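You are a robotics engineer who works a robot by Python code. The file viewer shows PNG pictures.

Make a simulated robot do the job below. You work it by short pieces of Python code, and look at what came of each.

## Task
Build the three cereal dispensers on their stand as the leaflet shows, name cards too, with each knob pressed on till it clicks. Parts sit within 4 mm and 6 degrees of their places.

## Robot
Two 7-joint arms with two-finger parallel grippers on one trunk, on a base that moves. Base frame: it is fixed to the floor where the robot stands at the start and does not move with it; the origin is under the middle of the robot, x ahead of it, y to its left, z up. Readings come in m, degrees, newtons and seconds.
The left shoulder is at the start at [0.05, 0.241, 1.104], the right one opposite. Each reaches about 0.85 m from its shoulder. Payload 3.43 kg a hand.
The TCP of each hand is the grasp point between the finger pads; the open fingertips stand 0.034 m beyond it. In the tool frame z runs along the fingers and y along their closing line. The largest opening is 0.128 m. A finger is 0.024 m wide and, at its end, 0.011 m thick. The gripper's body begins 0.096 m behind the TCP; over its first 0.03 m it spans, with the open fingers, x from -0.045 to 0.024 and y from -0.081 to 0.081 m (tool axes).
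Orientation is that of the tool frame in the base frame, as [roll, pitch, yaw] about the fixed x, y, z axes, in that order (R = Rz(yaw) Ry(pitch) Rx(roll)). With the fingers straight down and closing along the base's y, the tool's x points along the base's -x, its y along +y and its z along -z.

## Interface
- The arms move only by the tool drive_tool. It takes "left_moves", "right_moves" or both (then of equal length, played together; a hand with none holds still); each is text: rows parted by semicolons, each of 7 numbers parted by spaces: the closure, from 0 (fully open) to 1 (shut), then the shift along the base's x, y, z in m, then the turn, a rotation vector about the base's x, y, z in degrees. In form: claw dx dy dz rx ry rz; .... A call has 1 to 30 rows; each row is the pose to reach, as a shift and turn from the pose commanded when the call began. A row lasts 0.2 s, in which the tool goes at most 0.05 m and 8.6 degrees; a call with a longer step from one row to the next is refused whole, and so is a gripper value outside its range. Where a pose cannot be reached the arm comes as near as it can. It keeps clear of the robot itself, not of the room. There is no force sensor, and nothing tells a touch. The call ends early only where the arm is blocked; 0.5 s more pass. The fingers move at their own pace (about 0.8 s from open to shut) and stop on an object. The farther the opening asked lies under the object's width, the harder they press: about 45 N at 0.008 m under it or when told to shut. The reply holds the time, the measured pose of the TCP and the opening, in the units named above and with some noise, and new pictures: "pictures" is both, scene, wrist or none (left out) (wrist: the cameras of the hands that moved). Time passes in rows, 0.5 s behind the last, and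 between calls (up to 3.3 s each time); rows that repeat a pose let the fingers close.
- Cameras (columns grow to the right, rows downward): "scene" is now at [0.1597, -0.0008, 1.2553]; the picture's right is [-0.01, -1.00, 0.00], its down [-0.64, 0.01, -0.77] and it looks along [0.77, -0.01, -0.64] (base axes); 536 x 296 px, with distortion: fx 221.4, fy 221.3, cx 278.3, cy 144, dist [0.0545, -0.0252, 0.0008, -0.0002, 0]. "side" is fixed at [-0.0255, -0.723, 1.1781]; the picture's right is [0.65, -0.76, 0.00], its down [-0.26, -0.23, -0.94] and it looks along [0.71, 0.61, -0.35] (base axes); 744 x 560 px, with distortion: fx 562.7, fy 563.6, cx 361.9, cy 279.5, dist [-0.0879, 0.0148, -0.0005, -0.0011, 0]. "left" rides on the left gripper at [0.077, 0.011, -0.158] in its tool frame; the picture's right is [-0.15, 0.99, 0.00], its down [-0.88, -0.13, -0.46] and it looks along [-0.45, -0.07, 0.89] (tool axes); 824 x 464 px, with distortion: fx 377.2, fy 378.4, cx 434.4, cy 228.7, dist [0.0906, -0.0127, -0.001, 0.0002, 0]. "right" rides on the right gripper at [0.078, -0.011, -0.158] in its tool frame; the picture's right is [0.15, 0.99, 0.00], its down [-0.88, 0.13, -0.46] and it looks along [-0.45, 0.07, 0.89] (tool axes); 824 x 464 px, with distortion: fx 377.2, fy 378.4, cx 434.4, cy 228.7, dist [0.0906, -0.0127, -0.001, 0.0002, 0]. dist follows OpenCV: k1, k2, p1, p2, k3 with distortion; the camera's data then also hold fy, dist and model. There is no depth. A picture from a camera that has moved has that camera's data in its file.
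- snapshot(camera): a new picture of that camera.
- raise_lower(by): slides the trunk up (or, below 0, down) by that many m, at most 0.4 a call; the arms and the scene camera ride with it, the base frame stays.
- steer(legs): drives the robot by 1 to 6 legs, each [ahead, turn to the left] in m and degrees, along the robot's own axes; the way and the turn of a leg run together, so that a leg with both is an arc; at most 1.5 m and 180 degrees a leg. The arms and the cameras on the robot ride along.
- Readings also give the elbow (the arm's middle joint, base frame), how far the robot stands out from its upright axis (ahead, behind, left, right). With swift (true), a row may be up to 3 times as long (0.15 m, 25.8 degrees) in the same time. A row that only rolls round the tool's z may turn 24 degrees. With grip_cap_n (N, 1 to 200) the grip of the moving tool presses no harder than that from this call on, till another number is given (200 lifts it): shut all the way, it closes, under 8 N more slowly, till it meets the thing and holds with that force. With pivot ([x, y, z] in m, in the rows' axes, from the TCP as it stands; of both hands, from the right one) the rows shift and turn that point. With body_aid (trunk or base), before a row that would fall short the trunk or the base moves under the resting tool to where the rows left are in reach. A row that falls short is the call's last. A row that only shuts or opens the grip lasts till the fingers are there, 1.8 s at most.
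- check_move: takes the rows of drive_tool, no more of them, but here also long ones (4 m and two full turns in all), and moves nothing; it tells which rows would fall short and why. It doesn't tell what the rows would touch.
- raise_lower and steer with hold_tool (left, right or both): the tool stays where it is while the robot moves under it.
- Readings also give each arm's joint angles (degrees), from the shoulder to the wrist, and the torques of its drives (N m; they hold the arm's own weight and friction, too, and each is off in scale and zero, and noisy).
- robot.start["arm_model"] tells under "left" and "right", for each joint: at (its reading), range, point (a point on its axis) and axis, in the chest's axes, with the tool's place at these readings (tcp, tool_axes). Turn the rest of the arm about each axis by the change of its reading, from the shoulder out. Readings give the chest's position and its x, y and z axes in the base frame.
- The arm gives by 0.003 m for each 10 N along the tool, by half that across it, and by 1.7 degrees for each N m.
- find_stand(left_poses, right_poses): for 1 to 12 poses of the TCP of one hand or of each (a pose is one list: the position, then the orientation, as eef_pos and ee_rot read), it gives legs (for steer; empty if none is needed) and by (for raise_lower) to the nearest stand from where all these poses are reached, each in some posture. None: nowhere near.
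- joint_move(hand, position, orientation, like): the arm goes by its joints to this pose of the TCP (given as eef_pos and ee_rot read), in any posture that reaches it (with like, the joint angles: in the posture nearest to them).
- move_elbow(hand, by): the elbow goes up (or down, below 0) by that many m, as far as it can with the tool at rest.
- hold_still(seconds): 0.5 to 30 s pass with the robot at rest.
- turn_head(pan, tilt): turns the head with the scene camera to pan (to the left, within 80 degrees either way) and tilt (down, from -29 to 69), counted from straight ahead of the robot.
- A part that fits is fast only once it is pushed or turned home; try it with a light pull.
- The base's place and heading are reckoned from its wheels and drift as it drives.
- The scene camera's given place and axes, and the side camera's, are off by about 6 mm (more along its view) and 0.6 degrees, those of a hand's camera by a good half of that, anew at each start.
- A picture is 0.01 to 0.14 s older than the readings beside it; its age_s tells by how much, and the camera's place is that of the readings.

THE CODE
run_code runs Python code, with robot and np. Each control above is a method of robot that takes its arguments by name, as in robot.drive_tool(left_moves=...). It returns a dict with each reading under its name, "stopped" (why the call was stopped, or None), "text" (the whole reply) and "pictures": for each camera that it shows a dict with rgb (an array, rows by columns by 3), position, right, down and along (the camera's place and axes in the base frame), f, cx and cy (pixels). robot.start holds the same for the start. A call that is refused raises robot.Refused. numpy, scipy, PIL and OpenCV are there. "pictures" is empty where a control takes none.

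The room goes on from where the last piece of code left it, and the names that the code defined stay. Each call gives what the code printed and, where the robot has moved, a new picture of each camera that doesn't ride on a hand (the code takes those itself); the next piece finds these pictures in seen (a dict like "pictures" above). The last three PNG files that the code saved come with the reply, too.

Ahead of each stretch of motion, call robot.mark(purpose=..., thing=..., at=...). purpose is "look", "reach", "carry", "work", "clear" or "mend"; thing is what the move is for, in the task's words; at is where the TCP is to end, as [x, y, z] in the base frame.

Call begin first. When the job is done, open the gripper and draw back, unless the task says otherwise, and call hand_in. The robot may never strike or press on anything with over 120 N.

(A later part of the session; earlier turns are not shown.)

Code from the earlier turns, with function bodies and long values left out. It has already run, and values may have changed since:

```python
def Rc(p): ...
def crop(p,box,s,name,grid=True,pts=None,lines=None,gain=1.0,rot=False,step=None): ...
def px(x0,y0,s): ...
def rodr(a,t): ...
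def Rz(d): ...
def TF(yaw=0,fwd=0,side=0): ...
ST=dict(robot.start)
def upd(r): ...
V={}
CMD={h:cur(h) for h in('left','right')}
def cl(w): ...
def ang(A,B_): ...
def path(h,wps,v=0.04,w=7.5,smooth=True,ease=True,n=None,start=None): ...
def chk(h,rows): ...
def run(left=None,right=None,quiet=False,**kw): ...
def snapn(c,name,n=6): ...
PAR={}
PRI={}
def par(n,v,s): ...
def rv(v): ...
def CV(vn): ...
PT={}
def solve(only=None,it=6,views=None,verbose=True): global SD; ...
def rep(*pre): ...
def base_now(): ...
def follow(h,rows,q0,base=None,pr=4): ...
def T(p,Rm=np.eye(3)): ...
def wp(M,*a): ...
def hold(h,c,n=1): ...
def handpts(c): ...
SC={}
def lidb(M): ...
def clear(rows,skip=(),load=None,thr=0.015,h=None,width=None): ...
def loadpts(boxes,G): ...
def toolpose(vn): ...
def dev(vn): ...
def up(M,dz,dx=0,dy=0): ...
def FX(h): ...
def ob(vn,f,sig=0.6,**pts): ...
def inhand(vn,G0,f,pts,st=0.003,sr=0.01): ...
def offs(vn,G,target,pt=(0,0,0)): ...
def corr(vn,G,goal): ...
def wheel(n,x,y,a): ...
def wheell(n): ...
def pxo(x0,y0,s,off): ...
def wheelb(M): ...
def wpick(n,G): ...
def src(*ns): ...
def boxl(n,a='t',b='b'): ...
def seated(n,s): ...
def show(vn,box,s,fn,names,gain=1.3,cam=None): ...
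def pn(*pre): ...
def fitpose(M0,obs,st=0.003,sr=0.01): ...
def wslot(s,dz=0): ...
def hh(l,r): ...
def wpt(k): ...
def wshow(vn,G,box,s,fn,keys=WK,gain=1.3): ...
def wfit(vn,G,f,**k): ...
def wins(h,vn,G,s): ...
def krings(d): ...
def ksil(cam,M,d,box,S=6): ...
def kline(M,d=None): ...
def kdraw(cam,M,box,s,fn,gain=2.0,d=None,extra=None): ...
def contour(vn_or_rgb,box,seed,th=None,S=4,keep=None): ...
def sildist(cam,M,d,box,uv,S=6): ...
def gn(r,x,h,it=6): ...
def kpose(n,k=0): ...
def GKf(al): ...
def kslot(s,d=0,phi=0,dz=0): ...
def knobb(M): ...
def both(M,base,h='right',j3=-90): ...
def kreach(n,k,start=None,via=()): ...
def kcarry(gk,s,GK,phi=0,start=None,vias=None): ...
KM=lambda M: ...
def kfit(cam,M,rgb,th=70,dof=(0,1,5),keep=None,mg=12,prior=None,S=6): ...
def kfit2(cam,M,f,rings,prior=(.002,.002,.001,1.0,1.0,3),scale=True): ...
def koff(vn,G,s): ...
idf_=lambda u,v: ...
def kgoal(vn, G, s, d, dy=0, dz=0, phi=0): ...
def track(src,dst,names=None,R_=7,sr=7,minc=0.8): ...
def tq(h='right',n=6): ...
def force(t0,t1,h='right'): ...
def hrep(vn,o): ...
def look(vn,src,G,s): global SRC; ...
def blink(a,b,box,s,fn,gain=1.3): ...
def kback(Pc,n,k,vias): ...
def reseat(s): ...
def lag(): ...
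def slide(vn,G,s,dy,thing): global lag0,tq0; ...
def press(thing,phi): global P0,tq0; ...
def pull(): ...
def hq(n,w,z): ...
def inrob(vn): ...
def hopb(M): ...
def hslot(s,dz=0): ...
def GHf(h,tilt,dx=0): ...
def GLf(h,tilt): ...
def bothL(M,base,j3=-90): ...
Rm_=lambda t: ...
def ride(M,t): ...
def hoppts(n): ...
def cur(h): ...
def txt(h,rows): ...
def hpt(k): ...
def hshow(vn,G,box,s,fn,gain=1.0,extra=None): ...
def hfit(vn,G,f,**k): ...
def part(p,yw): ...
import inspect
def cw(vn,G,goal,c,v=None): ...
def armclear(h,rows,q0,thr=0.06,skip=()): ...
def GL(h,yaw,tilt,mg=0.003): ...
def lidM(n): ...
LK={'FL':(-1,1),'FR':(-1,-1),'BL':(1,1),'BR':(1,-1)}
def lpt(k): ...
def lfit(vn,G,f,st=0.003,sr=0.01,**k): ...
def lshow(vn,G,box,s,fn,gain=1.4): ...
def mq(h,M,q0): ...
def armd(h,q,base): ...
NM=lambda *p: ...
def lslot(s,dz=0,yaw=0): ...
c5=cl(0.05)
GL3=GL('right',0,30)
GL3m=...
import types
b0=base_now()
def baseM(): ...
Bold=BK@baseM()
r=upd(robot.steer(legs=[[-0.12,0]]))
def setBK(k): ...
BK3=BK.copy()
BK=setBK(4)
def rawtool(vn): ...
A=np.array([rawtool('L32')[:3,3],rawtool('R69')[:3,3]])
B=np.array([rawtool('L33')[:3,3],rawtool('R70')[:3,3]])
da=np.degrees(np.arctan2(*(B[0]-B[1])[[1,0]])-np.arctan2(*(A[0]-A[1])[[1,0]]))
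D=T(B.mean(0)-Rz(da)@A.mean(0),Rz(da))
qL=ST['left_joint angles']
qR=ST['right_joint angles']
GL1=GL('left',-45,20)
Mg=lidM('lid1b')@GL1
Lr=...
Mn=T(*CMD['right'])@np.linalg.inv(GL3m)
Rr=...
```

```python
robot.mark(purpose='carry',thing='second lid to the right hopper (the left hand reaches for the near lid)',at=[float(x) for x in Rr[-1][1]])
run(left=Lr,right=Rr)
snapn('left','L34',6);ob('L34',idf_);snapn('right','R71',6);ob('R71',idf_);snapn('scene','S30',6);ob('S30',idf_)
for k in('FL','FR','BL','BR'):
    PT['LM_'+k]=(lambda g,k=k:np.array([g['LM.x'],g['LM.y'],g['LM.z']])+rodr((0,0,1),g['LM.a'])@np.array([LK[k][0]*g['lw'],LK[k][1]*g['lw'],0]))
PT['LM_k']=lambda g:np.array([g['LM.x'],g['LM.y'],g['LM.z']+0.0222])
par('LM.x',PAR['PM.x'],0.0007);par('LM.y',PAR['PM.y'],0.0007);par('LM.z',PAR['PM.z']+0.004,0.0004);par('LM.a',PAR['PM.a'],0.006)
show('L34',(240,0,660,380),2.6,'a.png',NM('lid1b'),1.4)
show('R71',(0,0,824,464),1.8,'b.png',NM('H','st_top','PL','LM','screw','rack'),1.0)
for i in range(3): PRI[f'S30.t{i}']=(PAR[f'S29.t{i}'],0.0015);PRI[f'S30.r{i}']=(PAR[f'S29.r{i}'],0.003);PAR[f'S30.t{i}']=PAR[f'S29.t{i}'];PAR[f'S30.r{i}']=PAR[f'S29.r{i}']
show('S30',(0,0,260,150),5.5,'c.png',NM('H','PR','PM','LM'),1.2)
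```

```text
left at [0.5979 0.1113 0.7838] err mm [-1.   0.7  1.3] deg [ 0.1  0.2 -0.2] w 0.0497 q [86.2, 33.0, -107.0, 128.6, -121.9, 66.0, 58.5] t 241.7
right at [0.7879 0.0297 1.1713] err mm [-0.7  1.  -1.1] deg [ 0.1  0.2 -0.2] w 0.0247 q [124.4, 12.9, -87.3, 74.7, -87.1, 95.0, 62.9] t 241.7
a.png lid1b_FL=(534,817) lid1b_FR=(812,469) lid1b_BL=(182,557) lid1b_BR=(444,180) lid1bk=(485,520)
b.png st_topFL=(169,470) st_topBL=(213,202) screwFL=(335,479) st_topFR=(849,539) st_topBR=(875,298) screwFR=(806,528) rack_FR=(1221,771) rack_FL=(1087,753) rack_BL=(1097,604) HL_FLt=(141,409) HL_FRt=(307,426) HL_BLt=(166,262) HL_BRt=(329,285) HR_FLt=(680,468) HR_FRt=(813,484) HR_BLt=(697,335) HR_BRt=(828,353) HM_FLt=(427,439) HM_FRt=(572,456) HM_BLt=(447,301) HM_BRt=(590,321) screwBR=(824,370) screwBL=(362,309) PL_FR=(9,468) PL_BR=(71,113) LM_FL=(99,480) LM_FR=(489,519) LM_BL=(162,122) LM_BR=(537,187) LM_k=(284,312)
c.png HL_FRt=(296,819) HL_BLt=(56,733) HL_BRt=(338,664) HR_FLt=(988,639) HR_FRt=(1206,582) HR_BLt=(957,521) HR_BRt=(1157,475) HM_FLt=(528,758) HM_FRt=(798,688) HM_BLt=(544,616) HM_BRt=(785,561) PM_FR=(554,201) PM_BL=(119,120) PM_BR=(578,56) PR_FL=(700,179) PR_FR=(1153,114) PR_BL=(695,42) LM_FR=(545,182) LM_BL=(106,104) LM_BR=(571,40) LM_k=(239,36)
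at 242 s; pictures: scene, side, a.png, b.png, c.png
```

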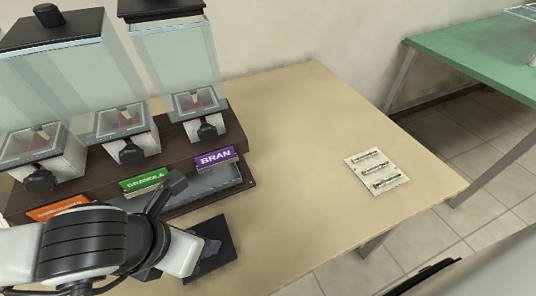

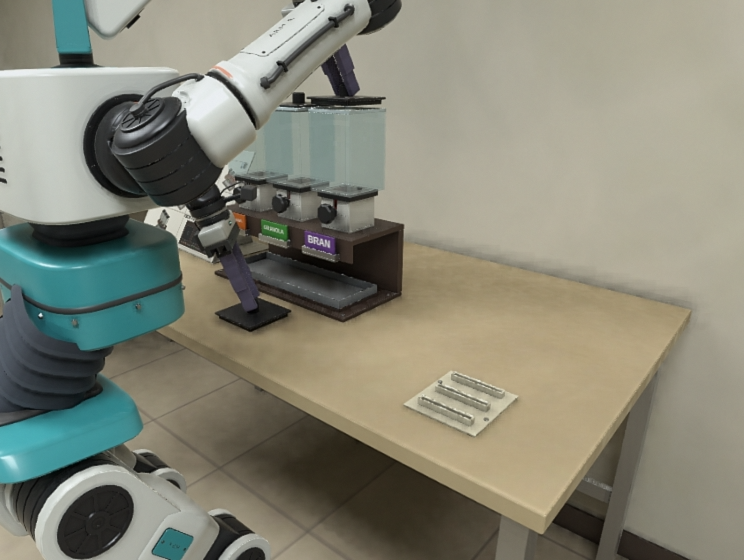

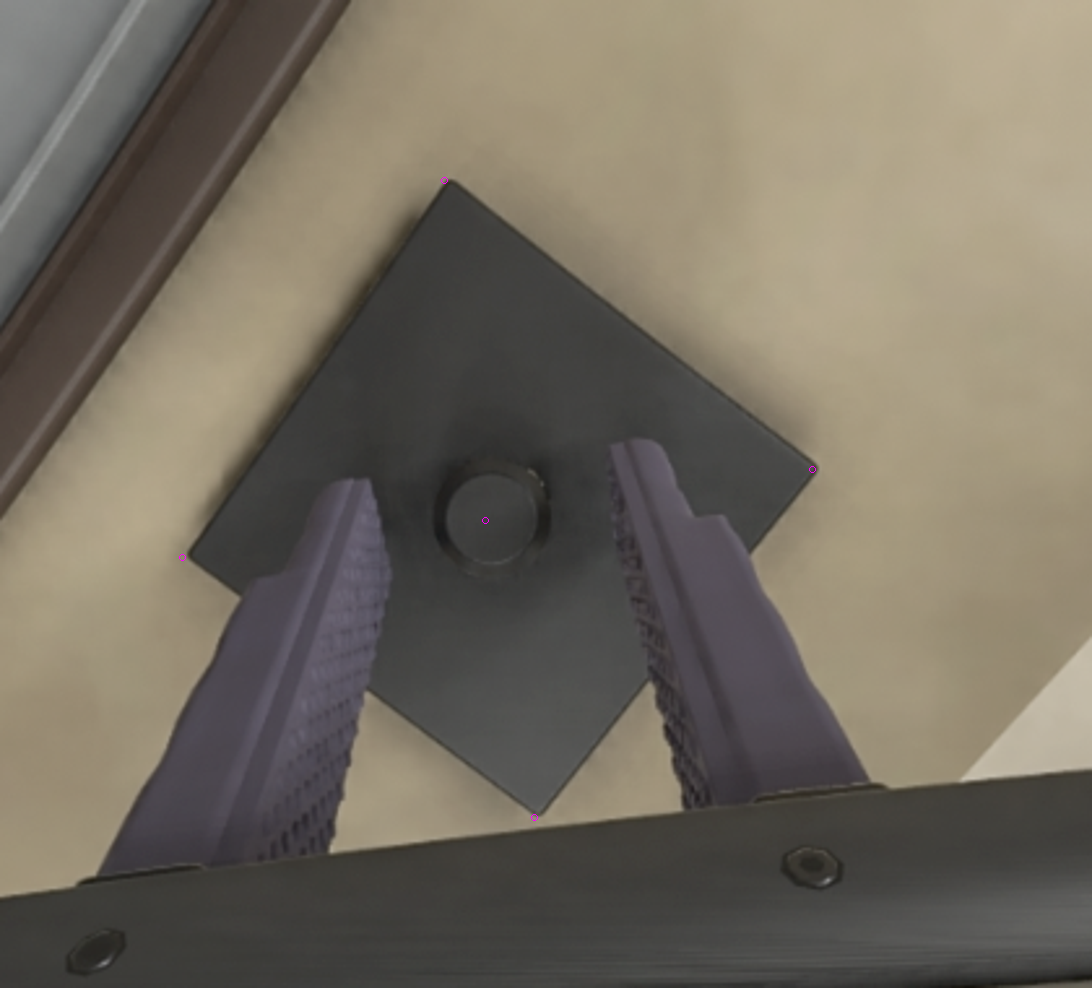

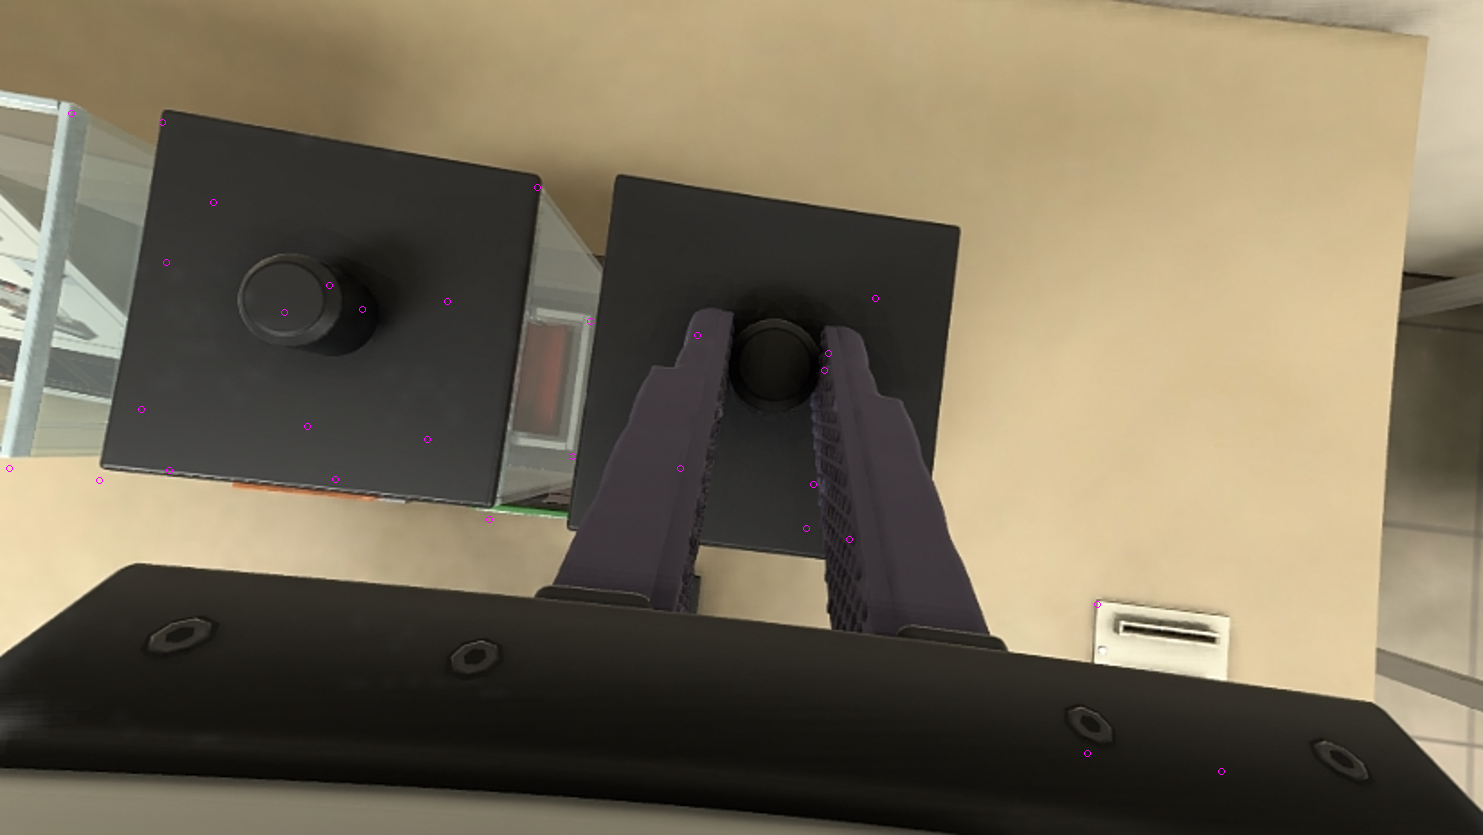

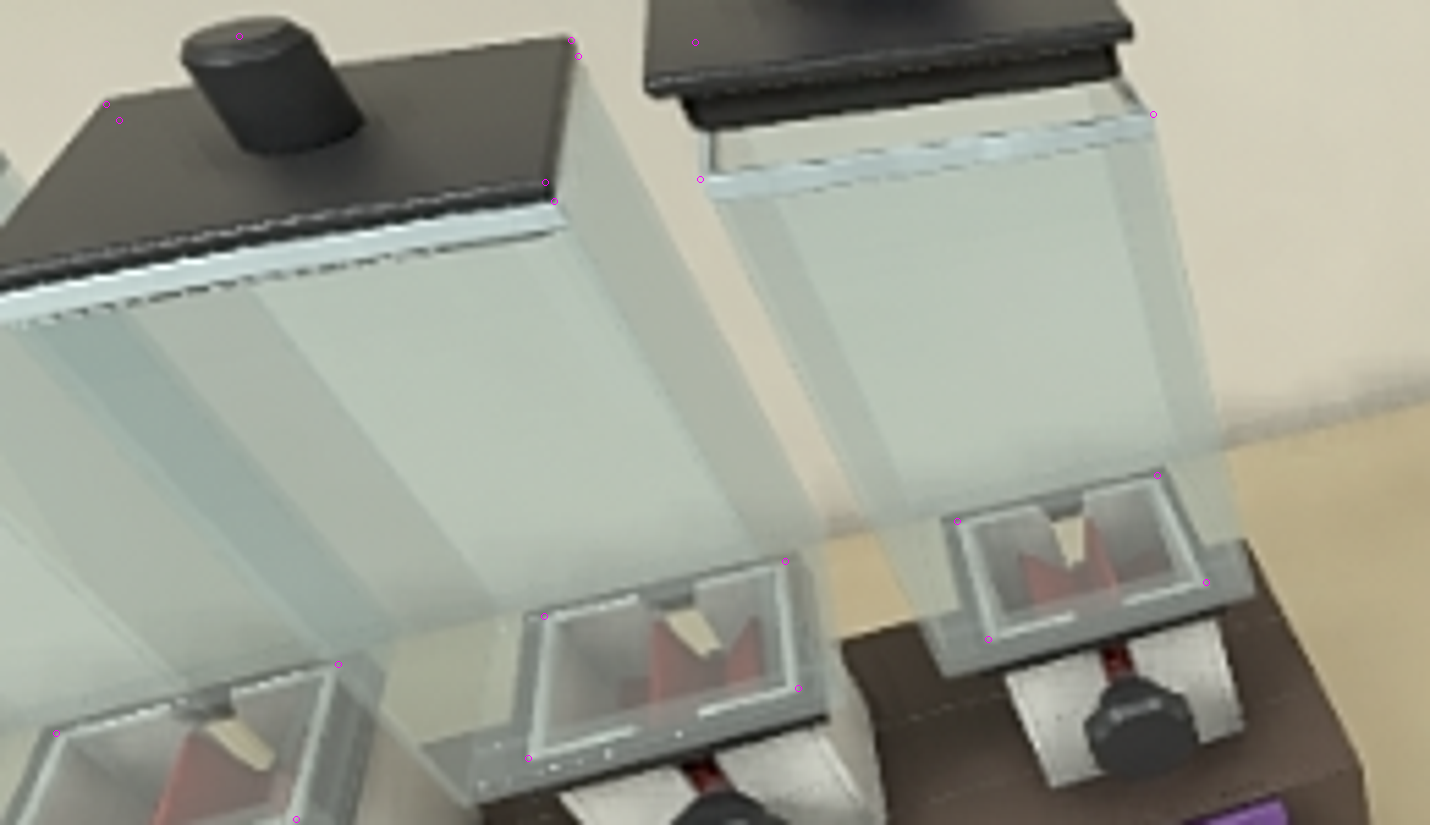

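```python
show('R71',(0,30,360,310),3.6,'a.png',NM('HM_FR','HM_BR','PL','LM'),1.3)
lshow('R71',GL3m,(280,80,580,340),3.8,'b.png')
snapn('side','D19',8);show('D19',(255,80,405,160),9,'c.png',NM('PR','PM','LM','PL'),1.2)
print([k for k in PT if 'tab' in k.lower()])
```

```text
a.png HM_FRt=(1144,804) HM_BRt=(1181,535) PL_FR=(19,829) PL_BR=(143,119) LM_FL=(198,853) LM_FR=(978,930) LM_BL=(325,137) LM_BR=(1074,267) LM_k=(569,517)
b.png FL=(131,813) FR=(881,901) BL=(237,61) BR=(965,174) k=(571,466)
c.png PL_BL=(52,208) PL_BR=(330,222) PM_FL=(68,241) PM_FR=(384,259) PM_BL=(407,221) PM_BR=(722,238) PR_FL=(482,265) PR_FR=(854,287) PR_BL=(818,243) PR_BR=(1185,264) LM_FL=(65,223) LM_FR=(383,240) LM_BL=(406,204) LM_BR=(724,220) LM_k=(392,121)
[]
at 242 s; pictures: b.png, D19.png, c.png
```

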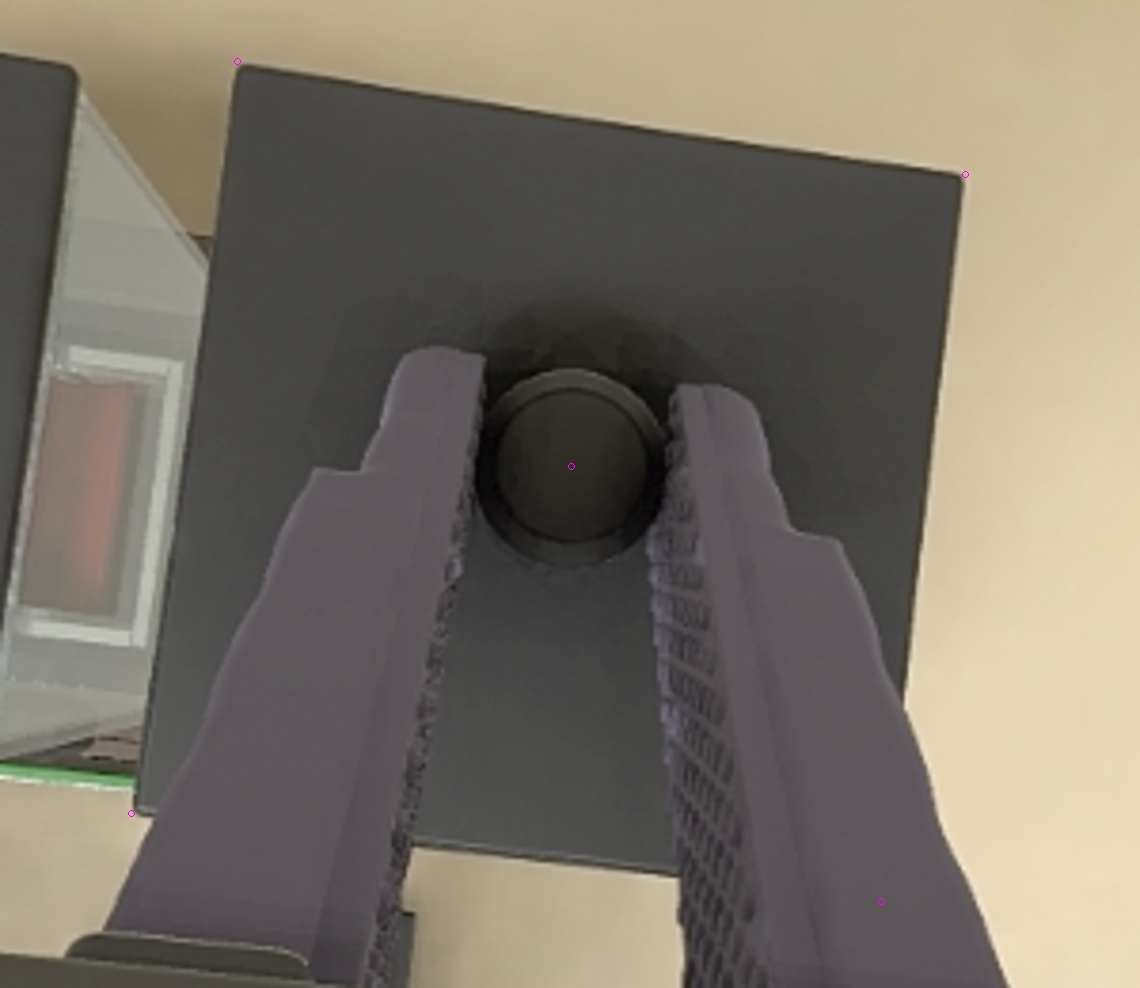

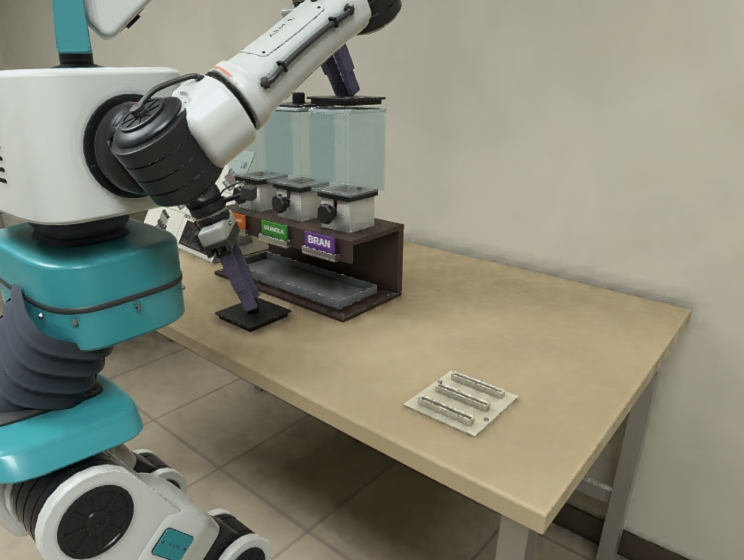

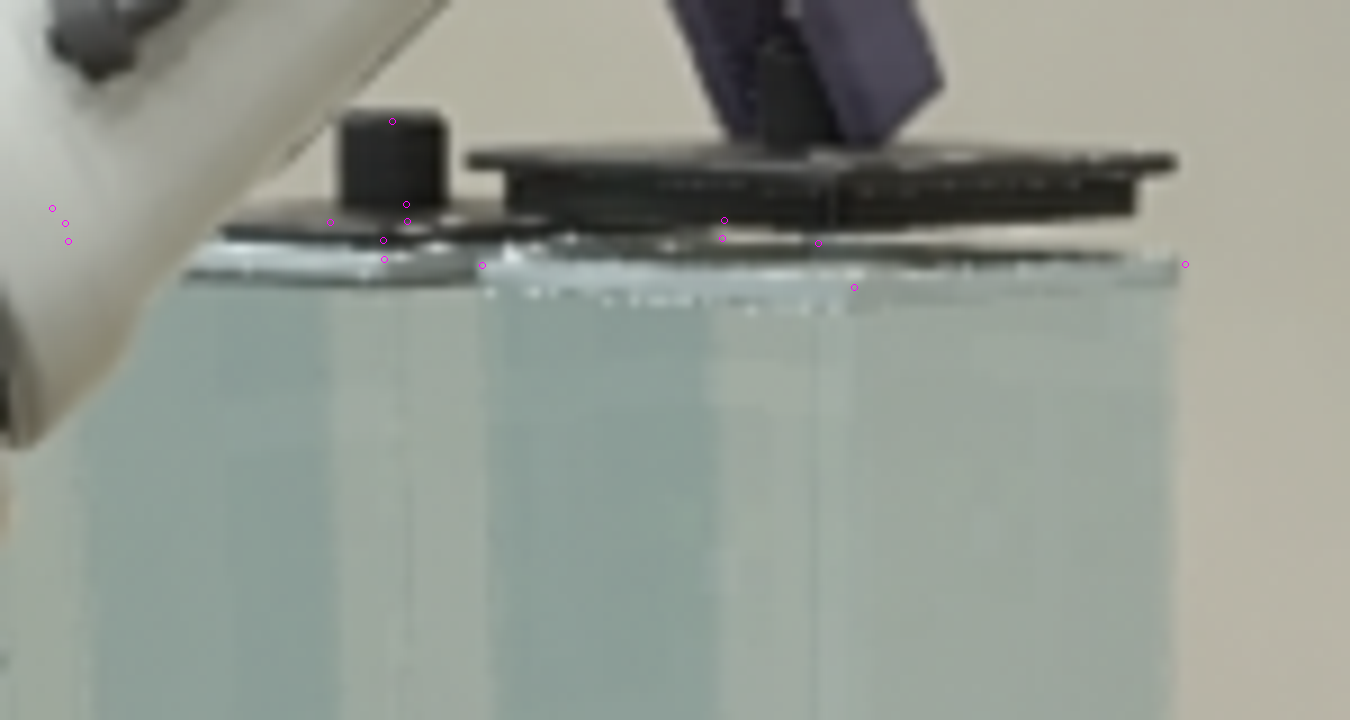

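```python
show('R71',(0,30,360,310),3.6,'a.png',NM('HM_FR','HM_BR','PL','LM'),1.3)
```

```text
a.png HM_FRt=(1144,804) HM_BRt=(1181,535) PL_FR=(19,829) PL_BR=(143,119) LM_FL=(198,853) LM_FR=(978,930) LM_BL=(325,137) LM_BR=(1074,267) LM_k=(569,517)
at 242 s; pictures: a.png
```

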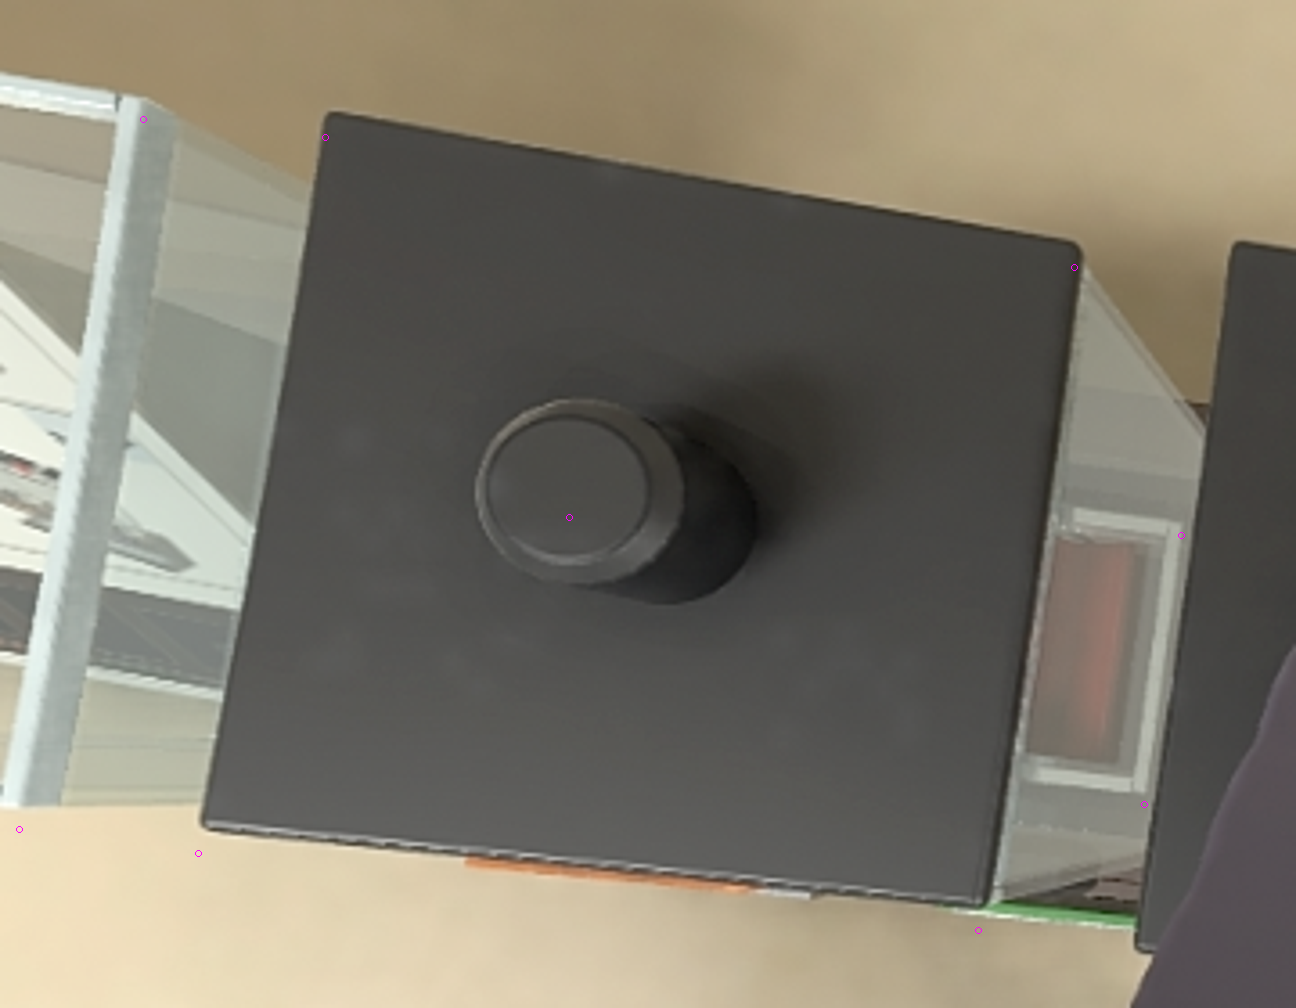

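```python
ob('R71',px(0,30,3.6),0.5,LM_FL=(198,828),LM_BL=(326,110),LM_BR=(1075,240),LM_FR=(979,906),LM_k=(568,490),PL_BR=(143,97),PL_FR=(20,806),HM_BRt=(1183,522),HM_FRt=(1145,792))
ob('R71',px(0,0,1.8),1.0,rack_BL=(1097,600))
ob('S30',px(0,0,5.5),0.4,PR_FL=(699,179),PR_FR=(1151,114),PM_FR=(555,204),LM_BR=(573,36),LM_BL=(107,98),LM_FR=(546,182),HR_FLt=(989,640),HR_FRt=(1207,583),HR_BLt=(957,523),HR_BRt=(1157,476),HM_FLt=(528,760),HM_FRt=(799,689),HM_BRt=(785,562),HM_BLt=(544,617))
for i in range(3): PRI[f'R71.t{i}']=(0,0.0025)
vs=['L30','L31','L32','R62','R63','R66','S26','R71','S30']
solve(only=vs+['PL','PM','PR','LM'],views=vs);rep('PL','PM','PR','LM','R71');dev('R71');offs('R71',GL3m,lslot('R'))
ob('L34',px(240,0,2.6),0.5,lid1b_FL=(537,817),lid1b_FR=(820,467),lid1b_BL=(186,556),lid1b_BR=(450,177),lid1bk=(491,519))
solve(only=['L34'],views=['L34']);dev('L34');offs('L34',GL1,lidM('lid1b'))
Ml=toolpose('R71')@np.linalg.inv(GL3m)
X=[(Ml@[a*PAR['lw'],b*PAR['lw'],z,1])[:3] for a in(-1,1) for b in(-1,1) for z in(0,-.004)]+[(Ml@[a*.0488,b*.0488,-.012,1])[:3] for a in(-1,1) for b in(-1,1)]+[PT['PR_'+k](PAR) for k in LK]
crop(CV('S30'),(105,0,225,50),11,'a.png',pts=X,grid=False,gain=1.5);crop(CV('D19'),(295,85,395,125),13,'b.png',pts=X,grid=False,gain=1.3)
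```

```text
L30 rms 0.73 []
L31 rms 0.93 [('PM_BL', [-2.8, 0.2])]
L32 rms 0.71 []
R62 rms 0.48 []
R63 rms 0.44 []
R66 rms 0.50 []
S26 rms 0.54 []
R71 rms 0.50 []
S30 rms 0.55 []
PL .x=800.88(0.18) .y=296.97(0.19) .a=0.31(0.08) .z=1110.38(0.26)
PM .x=801.16(0.21) .y=163.81(0.20) .a=-0.14(0.13) .z=1111.34(0.24)
PR .x=801.51(0.21) .y=28.09(0.19) .a=0.00(0.09) .z=1111.39(0.21)
LM .x=801.53(0.25) .y=163.45(0.26) .z=1115.83(0.26) .a=-0.18(0.11)
R71 .t0=-3.29(0.55) .r0=0.04(0.07) .t1=-0.67(0.48) .r1=0.03(0.08) .t2=-0.27(0.39) .r2=-0.00(0.08)
true - commanded mm [-2.1  0.6 -1.8] deg [ 0.17  0.15 -0.29]
R71 part point in target frame mm [-2.2  0.5 18.1] deg [ 0.17  0.15 -0.28]
L34 rms 0.62 []
true - commanded mm [-1.8  0.6 -0.8] deg [ 0.13  0.19 -0.02]
L34 part point in target frame mm [-1.9  0.7 11.1] deg [ 0.13  0.18 -0.02]
at 242 s; pictures: a.png, b.png
```

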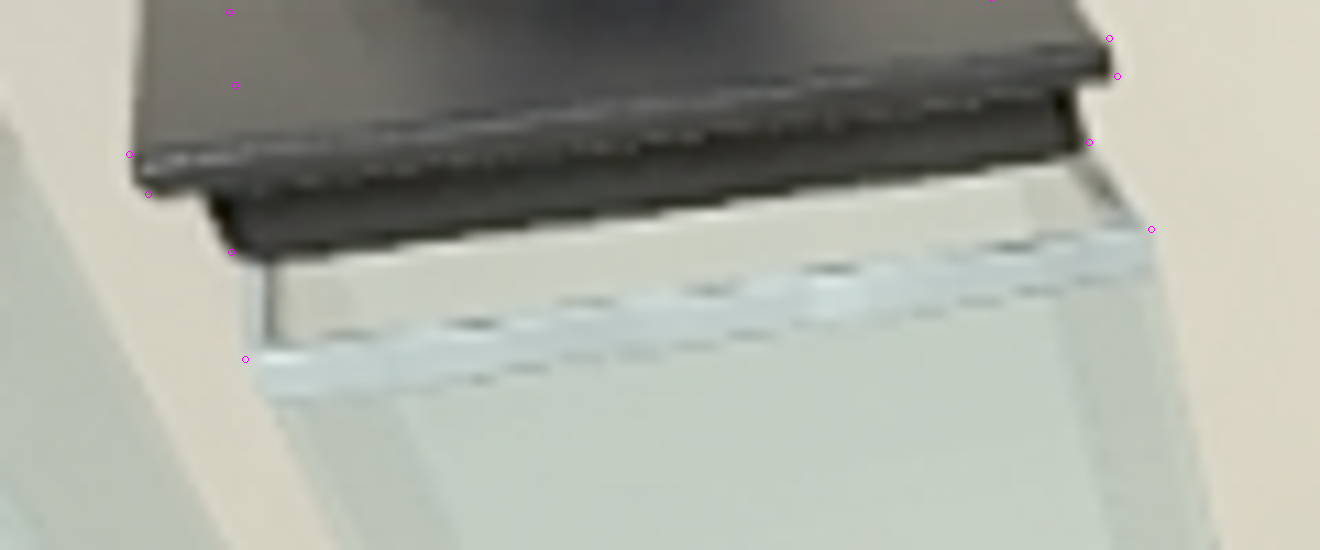

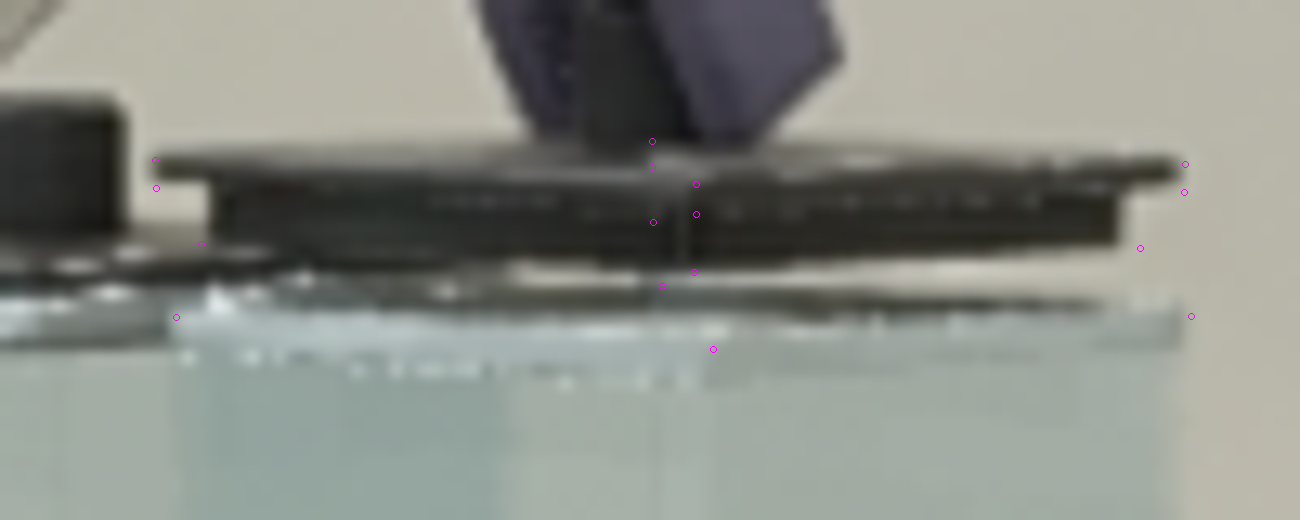

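```python
Rr=[(1.0,*cw('R71',GL3m,lslot('R',dz),1.0)[:2]) for dz in (0.015,0.012,0.009,0.006,0.003,0.0,-0.001)]
Mc=corr('L34',GL1,lidM('lid1b'))
Lr=[(c5,*wp(up(Mc,0.004))),(cl(0.042),*wp(Mc))]+[(1.0,*wp(Mc))]*5+[(1.0,*wp(up(Mc,0.012))),(1.0,*wp(up(Mc,0.035,0,0.003)))]
t1,t2=chk('left',Lr),chk('right',Rr);print(t1,t2)
if 'every' in t1 and 'every' in t2:
    tq0=list(ST['right_joint torques'])
    robot.mark(purpose='carry',thing='second lid onto the right hopper (the left hand takes the last lid)',at=[float(x) for x in Rr[-1][1]])
    run(left=Lr,right=Rr,grip_cap_n=30)
    print(force(tq0,ST['right_joint torques'],'right'))
snapn('left','L35',6);ob('L35',idf_);snapn('right','R72',6);ob('R72',idf_);snapn('scene','S31',6);ob('S31',idf_);snapn('side','D20',6)
lshow('L35',GL1,(240,0,660,380),2.6,'a.png')
crop(V['S31'],(0,0,225,70),6,'b.png',grid=False,gain=1.4);crop(V['D20'],(275,85,395,125),11,'c.png',grid=False,gain=1.3)
```

```text
every row is in reach every row is in reach
left at [0.6011 0.1124 0.8066] err mm [ 0.4 -0.7  0.3] deg [-0.  -0.1 -0.2] w 0.0247 q [88.4, 34.0, -104.3, 130.0, -118.3, 67.6, 57.3] t 244.5
right at [0.7915 0.0302 1.1548] err mm [0.8 1.9 1.5] deg [ 0.2  0.1 -0.4] w 0.0247 q [123.0, 13.8, -88.1, 77.2, -88.2, 93.6, 64.2] t 244.5
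[-1.6 -0.6 -3.2]
a.png FL=(543,841) FR=(837,475) BL=(173,567) BR=(449,171) k=(493,529)
at 245 s; pictures: scene, side, a.png, b.png, c.png
```

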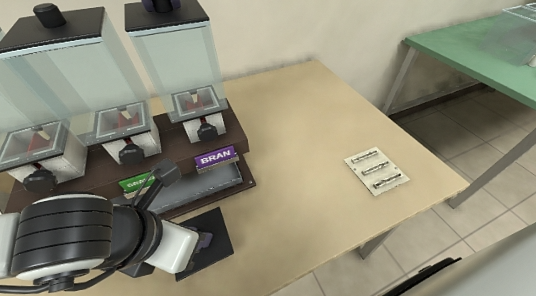

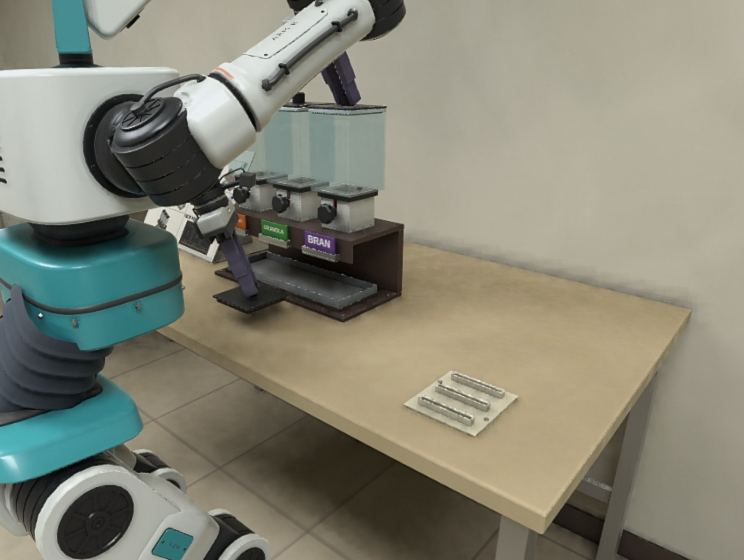

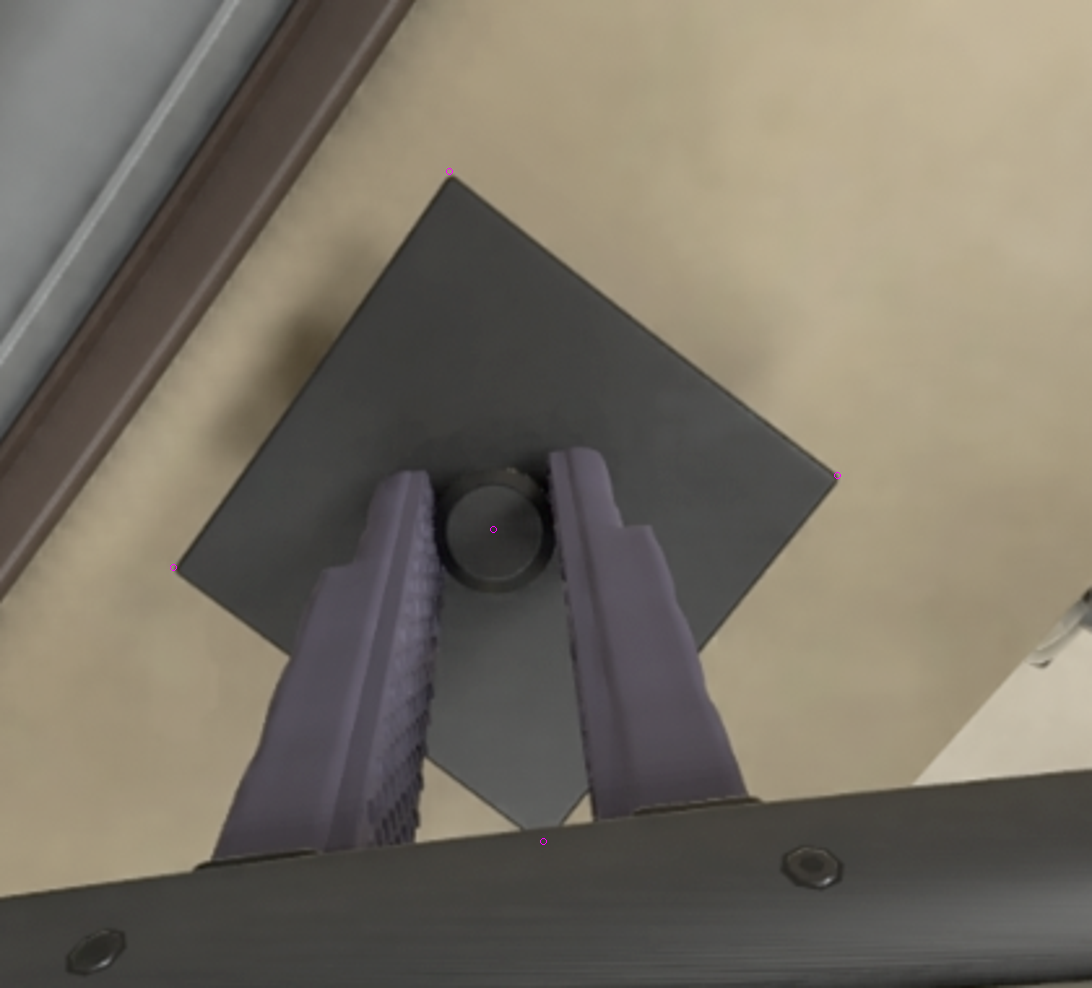

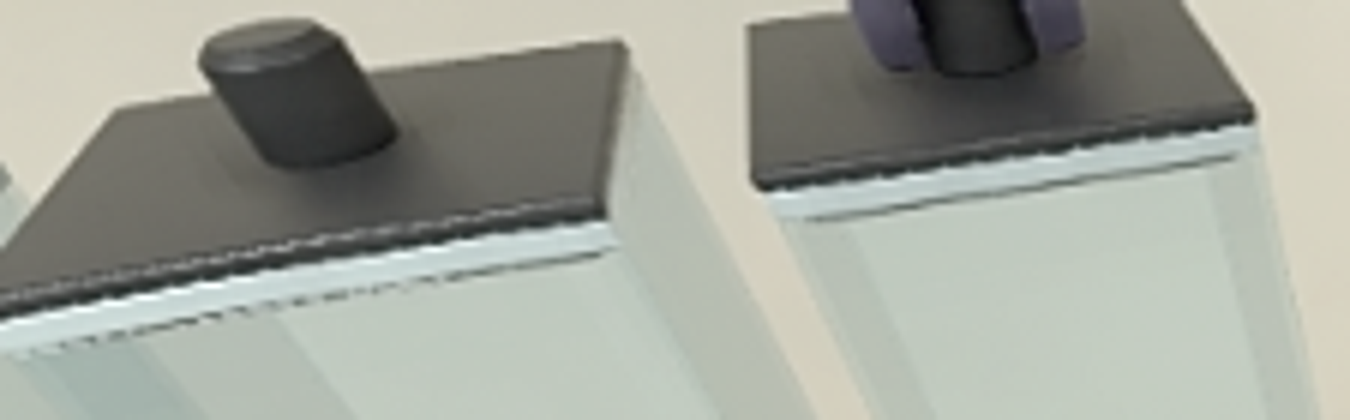

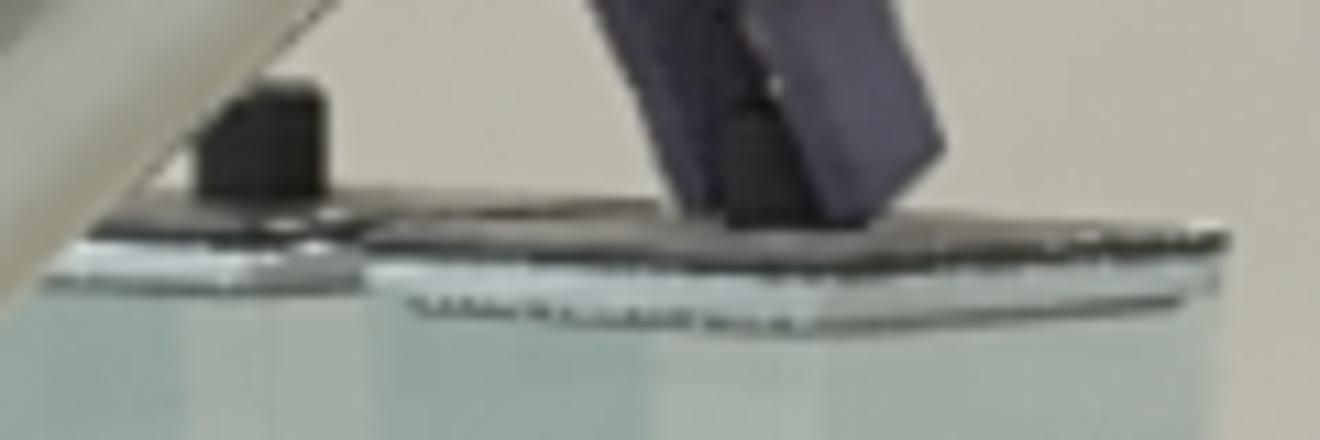

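```python
GL1m=inhand('L35',GL1,px(240,0,2.6),[(lpt('FR'),(840,479)),(lpt('BL'),(174,569)),(lpt('BR'),(451,174)),(lpt('FL'),(545,843)),((0,0,0.0222),(494,531))],0.002,0.005)
SC['lid3']=lidb(lslot('R'));SC.pop('lid1')
qL=ST['left_joint angles'];qR=ST['right_joint angles'];M0=T(*CMD['right'])
Ra=hold('right',c5,4)+[(c5,*wp(up(M0,0.012))),(c5,*wp(up(M0,0.036)))]
Rb=path('right',[wp(T([0.76,-0.06,1.192],TF(0,30)@FX('right')[:3,:3]),0.3),wp(T([0.69,-0.22,1.13],TF(0,30)@FX('right')[:3,:3]),0.0)],start=Ra[-1])
print(chk('right',Ra+Rb),len(Ra),len(Rb));clear(Ra[4:]+Rb,thr=0.04);armclear('right',Ra+Rb,qR,thr=0.08)
Mn=T(*CMD['left'])@np.linalg.inv(GL1m);print(Mn[:3,3].round(3))
Lr=path('left',[wp(part([0.612,0.16,0.93],0.5)@GL1m,1.0),wp(part([0.63,0.245,1.09],0.5)@GL1m,1.0),wp(part([0.69,0.285,1.158],0.3)@GL1m,1.0),wp(up(lslot('L',0.042),0,-0.035,0)@GL1m,1.0,0.035),wp(lslot('L',0.02)@GL1m,1.0,0.02)])
print(chk('left',Lr),len(Lr));clear(Lr,load=loadpts(lidb(np.eye(4)),GL1m),width=0.024,thr=0.05);armclear('left',Lr,qL,thr=0.1);hh(Lr,Ra+Rb);follow('left',Lr,qL,pr=3)
```

```text
in hand: shift mm [-0.5  0.2  0.1] deg [ 0.03  0.06 -0.04] max px 0.4
every row is in reach 6 8
clear: fing-hop3 18.5@0.0, fing-lid3 11.9@0.0
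arm: clear end q [132.  63. -92. 114. -82.  96.  52.]
[0.607 0.107 0.767]
every row is in reach 17
clear: load-stand 49.2@2.0, load-hop2 30.5@16.0, load-hop1 12.0@16.0, load-lid2 26.7@16.0, fing-hop1 26.0@16.0
arm: clear end q [126.  36. -96.  63. -65.  97. -14.]
hand-hand min mm 110 at row 4
0 [0.601 0.118 0.827] [  90.   35. -101.  131. -114.   69.   55.] e 0.000 [ 0.31  0.4  -0.  ]
3 [0.605 0.154 0.939] [103.  44. -90. 133. -91.  76.  45.] e 0.000 [0.28 0.44 0.05]
6 [0.611 0.204 1.046] [115.  52. -82. 125. -71.  86.  31.] e 0.000 [0.24 0.47 0.09]
9 [0.63  0.259 1.145] [126.  54. -82. 108. -61.  98.  17.] e 0.000 [0.21 0.48 0.12]
12 [0.716 0.298 1.197] [131.  45. -90.  80. -63. 102.  -2.] e 0.000 [0.23 0.44 0.15]
15 [0.79  0.303 1.18 ] [127.  36. -95.  63. -65.  98. -13.] e 0.000 [0.26 0.41 0.16]
16 [0.795 0.303 1.173] [126.  36. -96.  63. -65.  97. -14.] e 0.000 [0.26 0.41 0.15]
at 245 s; pictures: scene, side
```

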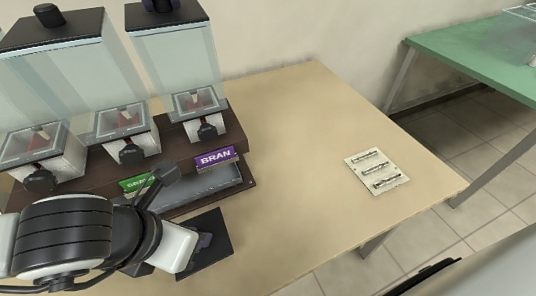

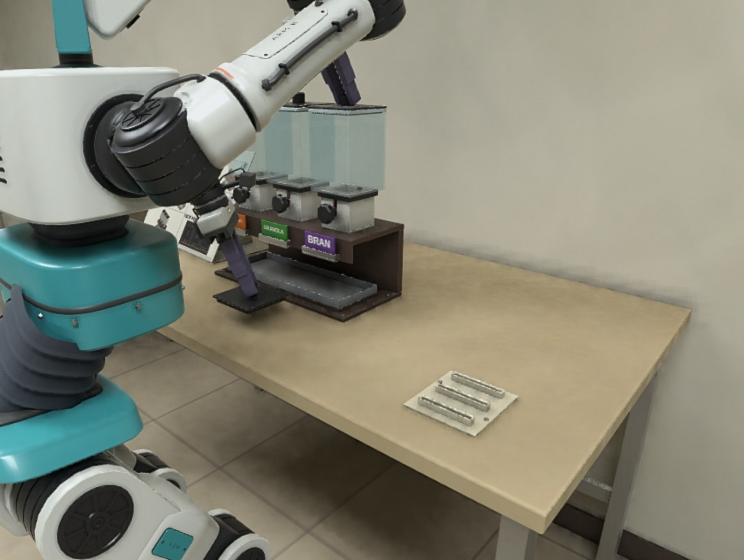

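```python
robot.mark(purpose='look',thing='left hopper, where the last lid goes',at=[float(x) for x in CMD['left'][0]])
upd(robot.turn_head(pan=12,tilt=38))
robot.mark(purpose='carry',thing='last lid to the left hopper (the right hand lets go and draws back)',at=[float(x) for x in Lr[-1][1]])
run(left=Lr,right=Ra+Rb)
snapn('left','L36',6);ob('L36',idf_);snapn('scene','S32',6);ob('S32',idf_);snapn('side','D21',6)
show('L36',(0,0,824,464),1.8,'a.png',NM('H','st_top','PR','LM','screw'),1.2)
show('S32',(120,0,420,296),3.4,'b.png',NM('H','PL','PR','PM','LM','st_top','screw'),1.2)
crop(V['D21'],(205,80,395,130),7,'c.png',grid=False,gain=1.3)
```

```text
left at [0.796  0.3027 1.1743] err mm [ 1.  -0.2  0.9] deg [ 0.2 -0.2 -0.1] w 0.0247 q [118.3, 36.3, -80.0, 63.6, -75.4, 104.0, -11.1] t 249.9
right at [ 0.6913 -0.2189  1.1281] err mm [ 1.3  1.1 -1.9] deg [ 0.   0.4 -0.2] w 0.128 q [125.1, 62.4, -84.0, 114.1, -83.5, 99.1, 53.1] t 249.9
a.png st_topFL=(820,487) st_topBL=(634,347) screwFL=(837,447) screwFR=(1135,72) HL_FLt=(809,432) HL_FRt=(888,330) HL_BLt=(708,356) HL_BRt=(785,251) HR_FLt=(1123,30) HM_FLt=(953,247) HM_FRt=(1044,130) HM_BLt=(848,164) HM_BRt=(936,42) screwBL=(715,353) LM_FL=(1051,263) LM_BL=(801,61)
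b.png st_topFL=(233,580) st_topBL=(335,447) screwFL=(284,730) st_topFR=(878,683) st_topBR=(847,511) screwFR=(806,831) HL_FLt=(287,467) HL_FRt=(396,481) HL_BLt=(335,408) HL_BRt=(433,420) HR_FLt=(701,521) HR_FRt=(834,539) HR_BLt=(706,451) HR_BRt=(823,465) HM_FLt=(484,492) HM_FRt=(603,508) HM_BLt=(513,429) HM_BRt=(619,441) screwBR=(794,670) screwBL=(357,600) PL_FL=(182,234) PL_FR=(377,250) PL_BL=(279,177) PL_BR=(443,189) PM_FL=(429,253) PM_FR=(645,270) PM_BL=(487,190) PM_BR=(665,201) PR_FL=(710,275) PR_FR=(961,292) PR_BL=(718,204) PR_BR=(919,215) LM_FL=(428,244) LM_FR=(647,261) LM_BL=(487,182) LM_BR=(667,193) LM_k=(558,172)
at 250 s; pictures: scene, side, a.png, b.png, c.png
```

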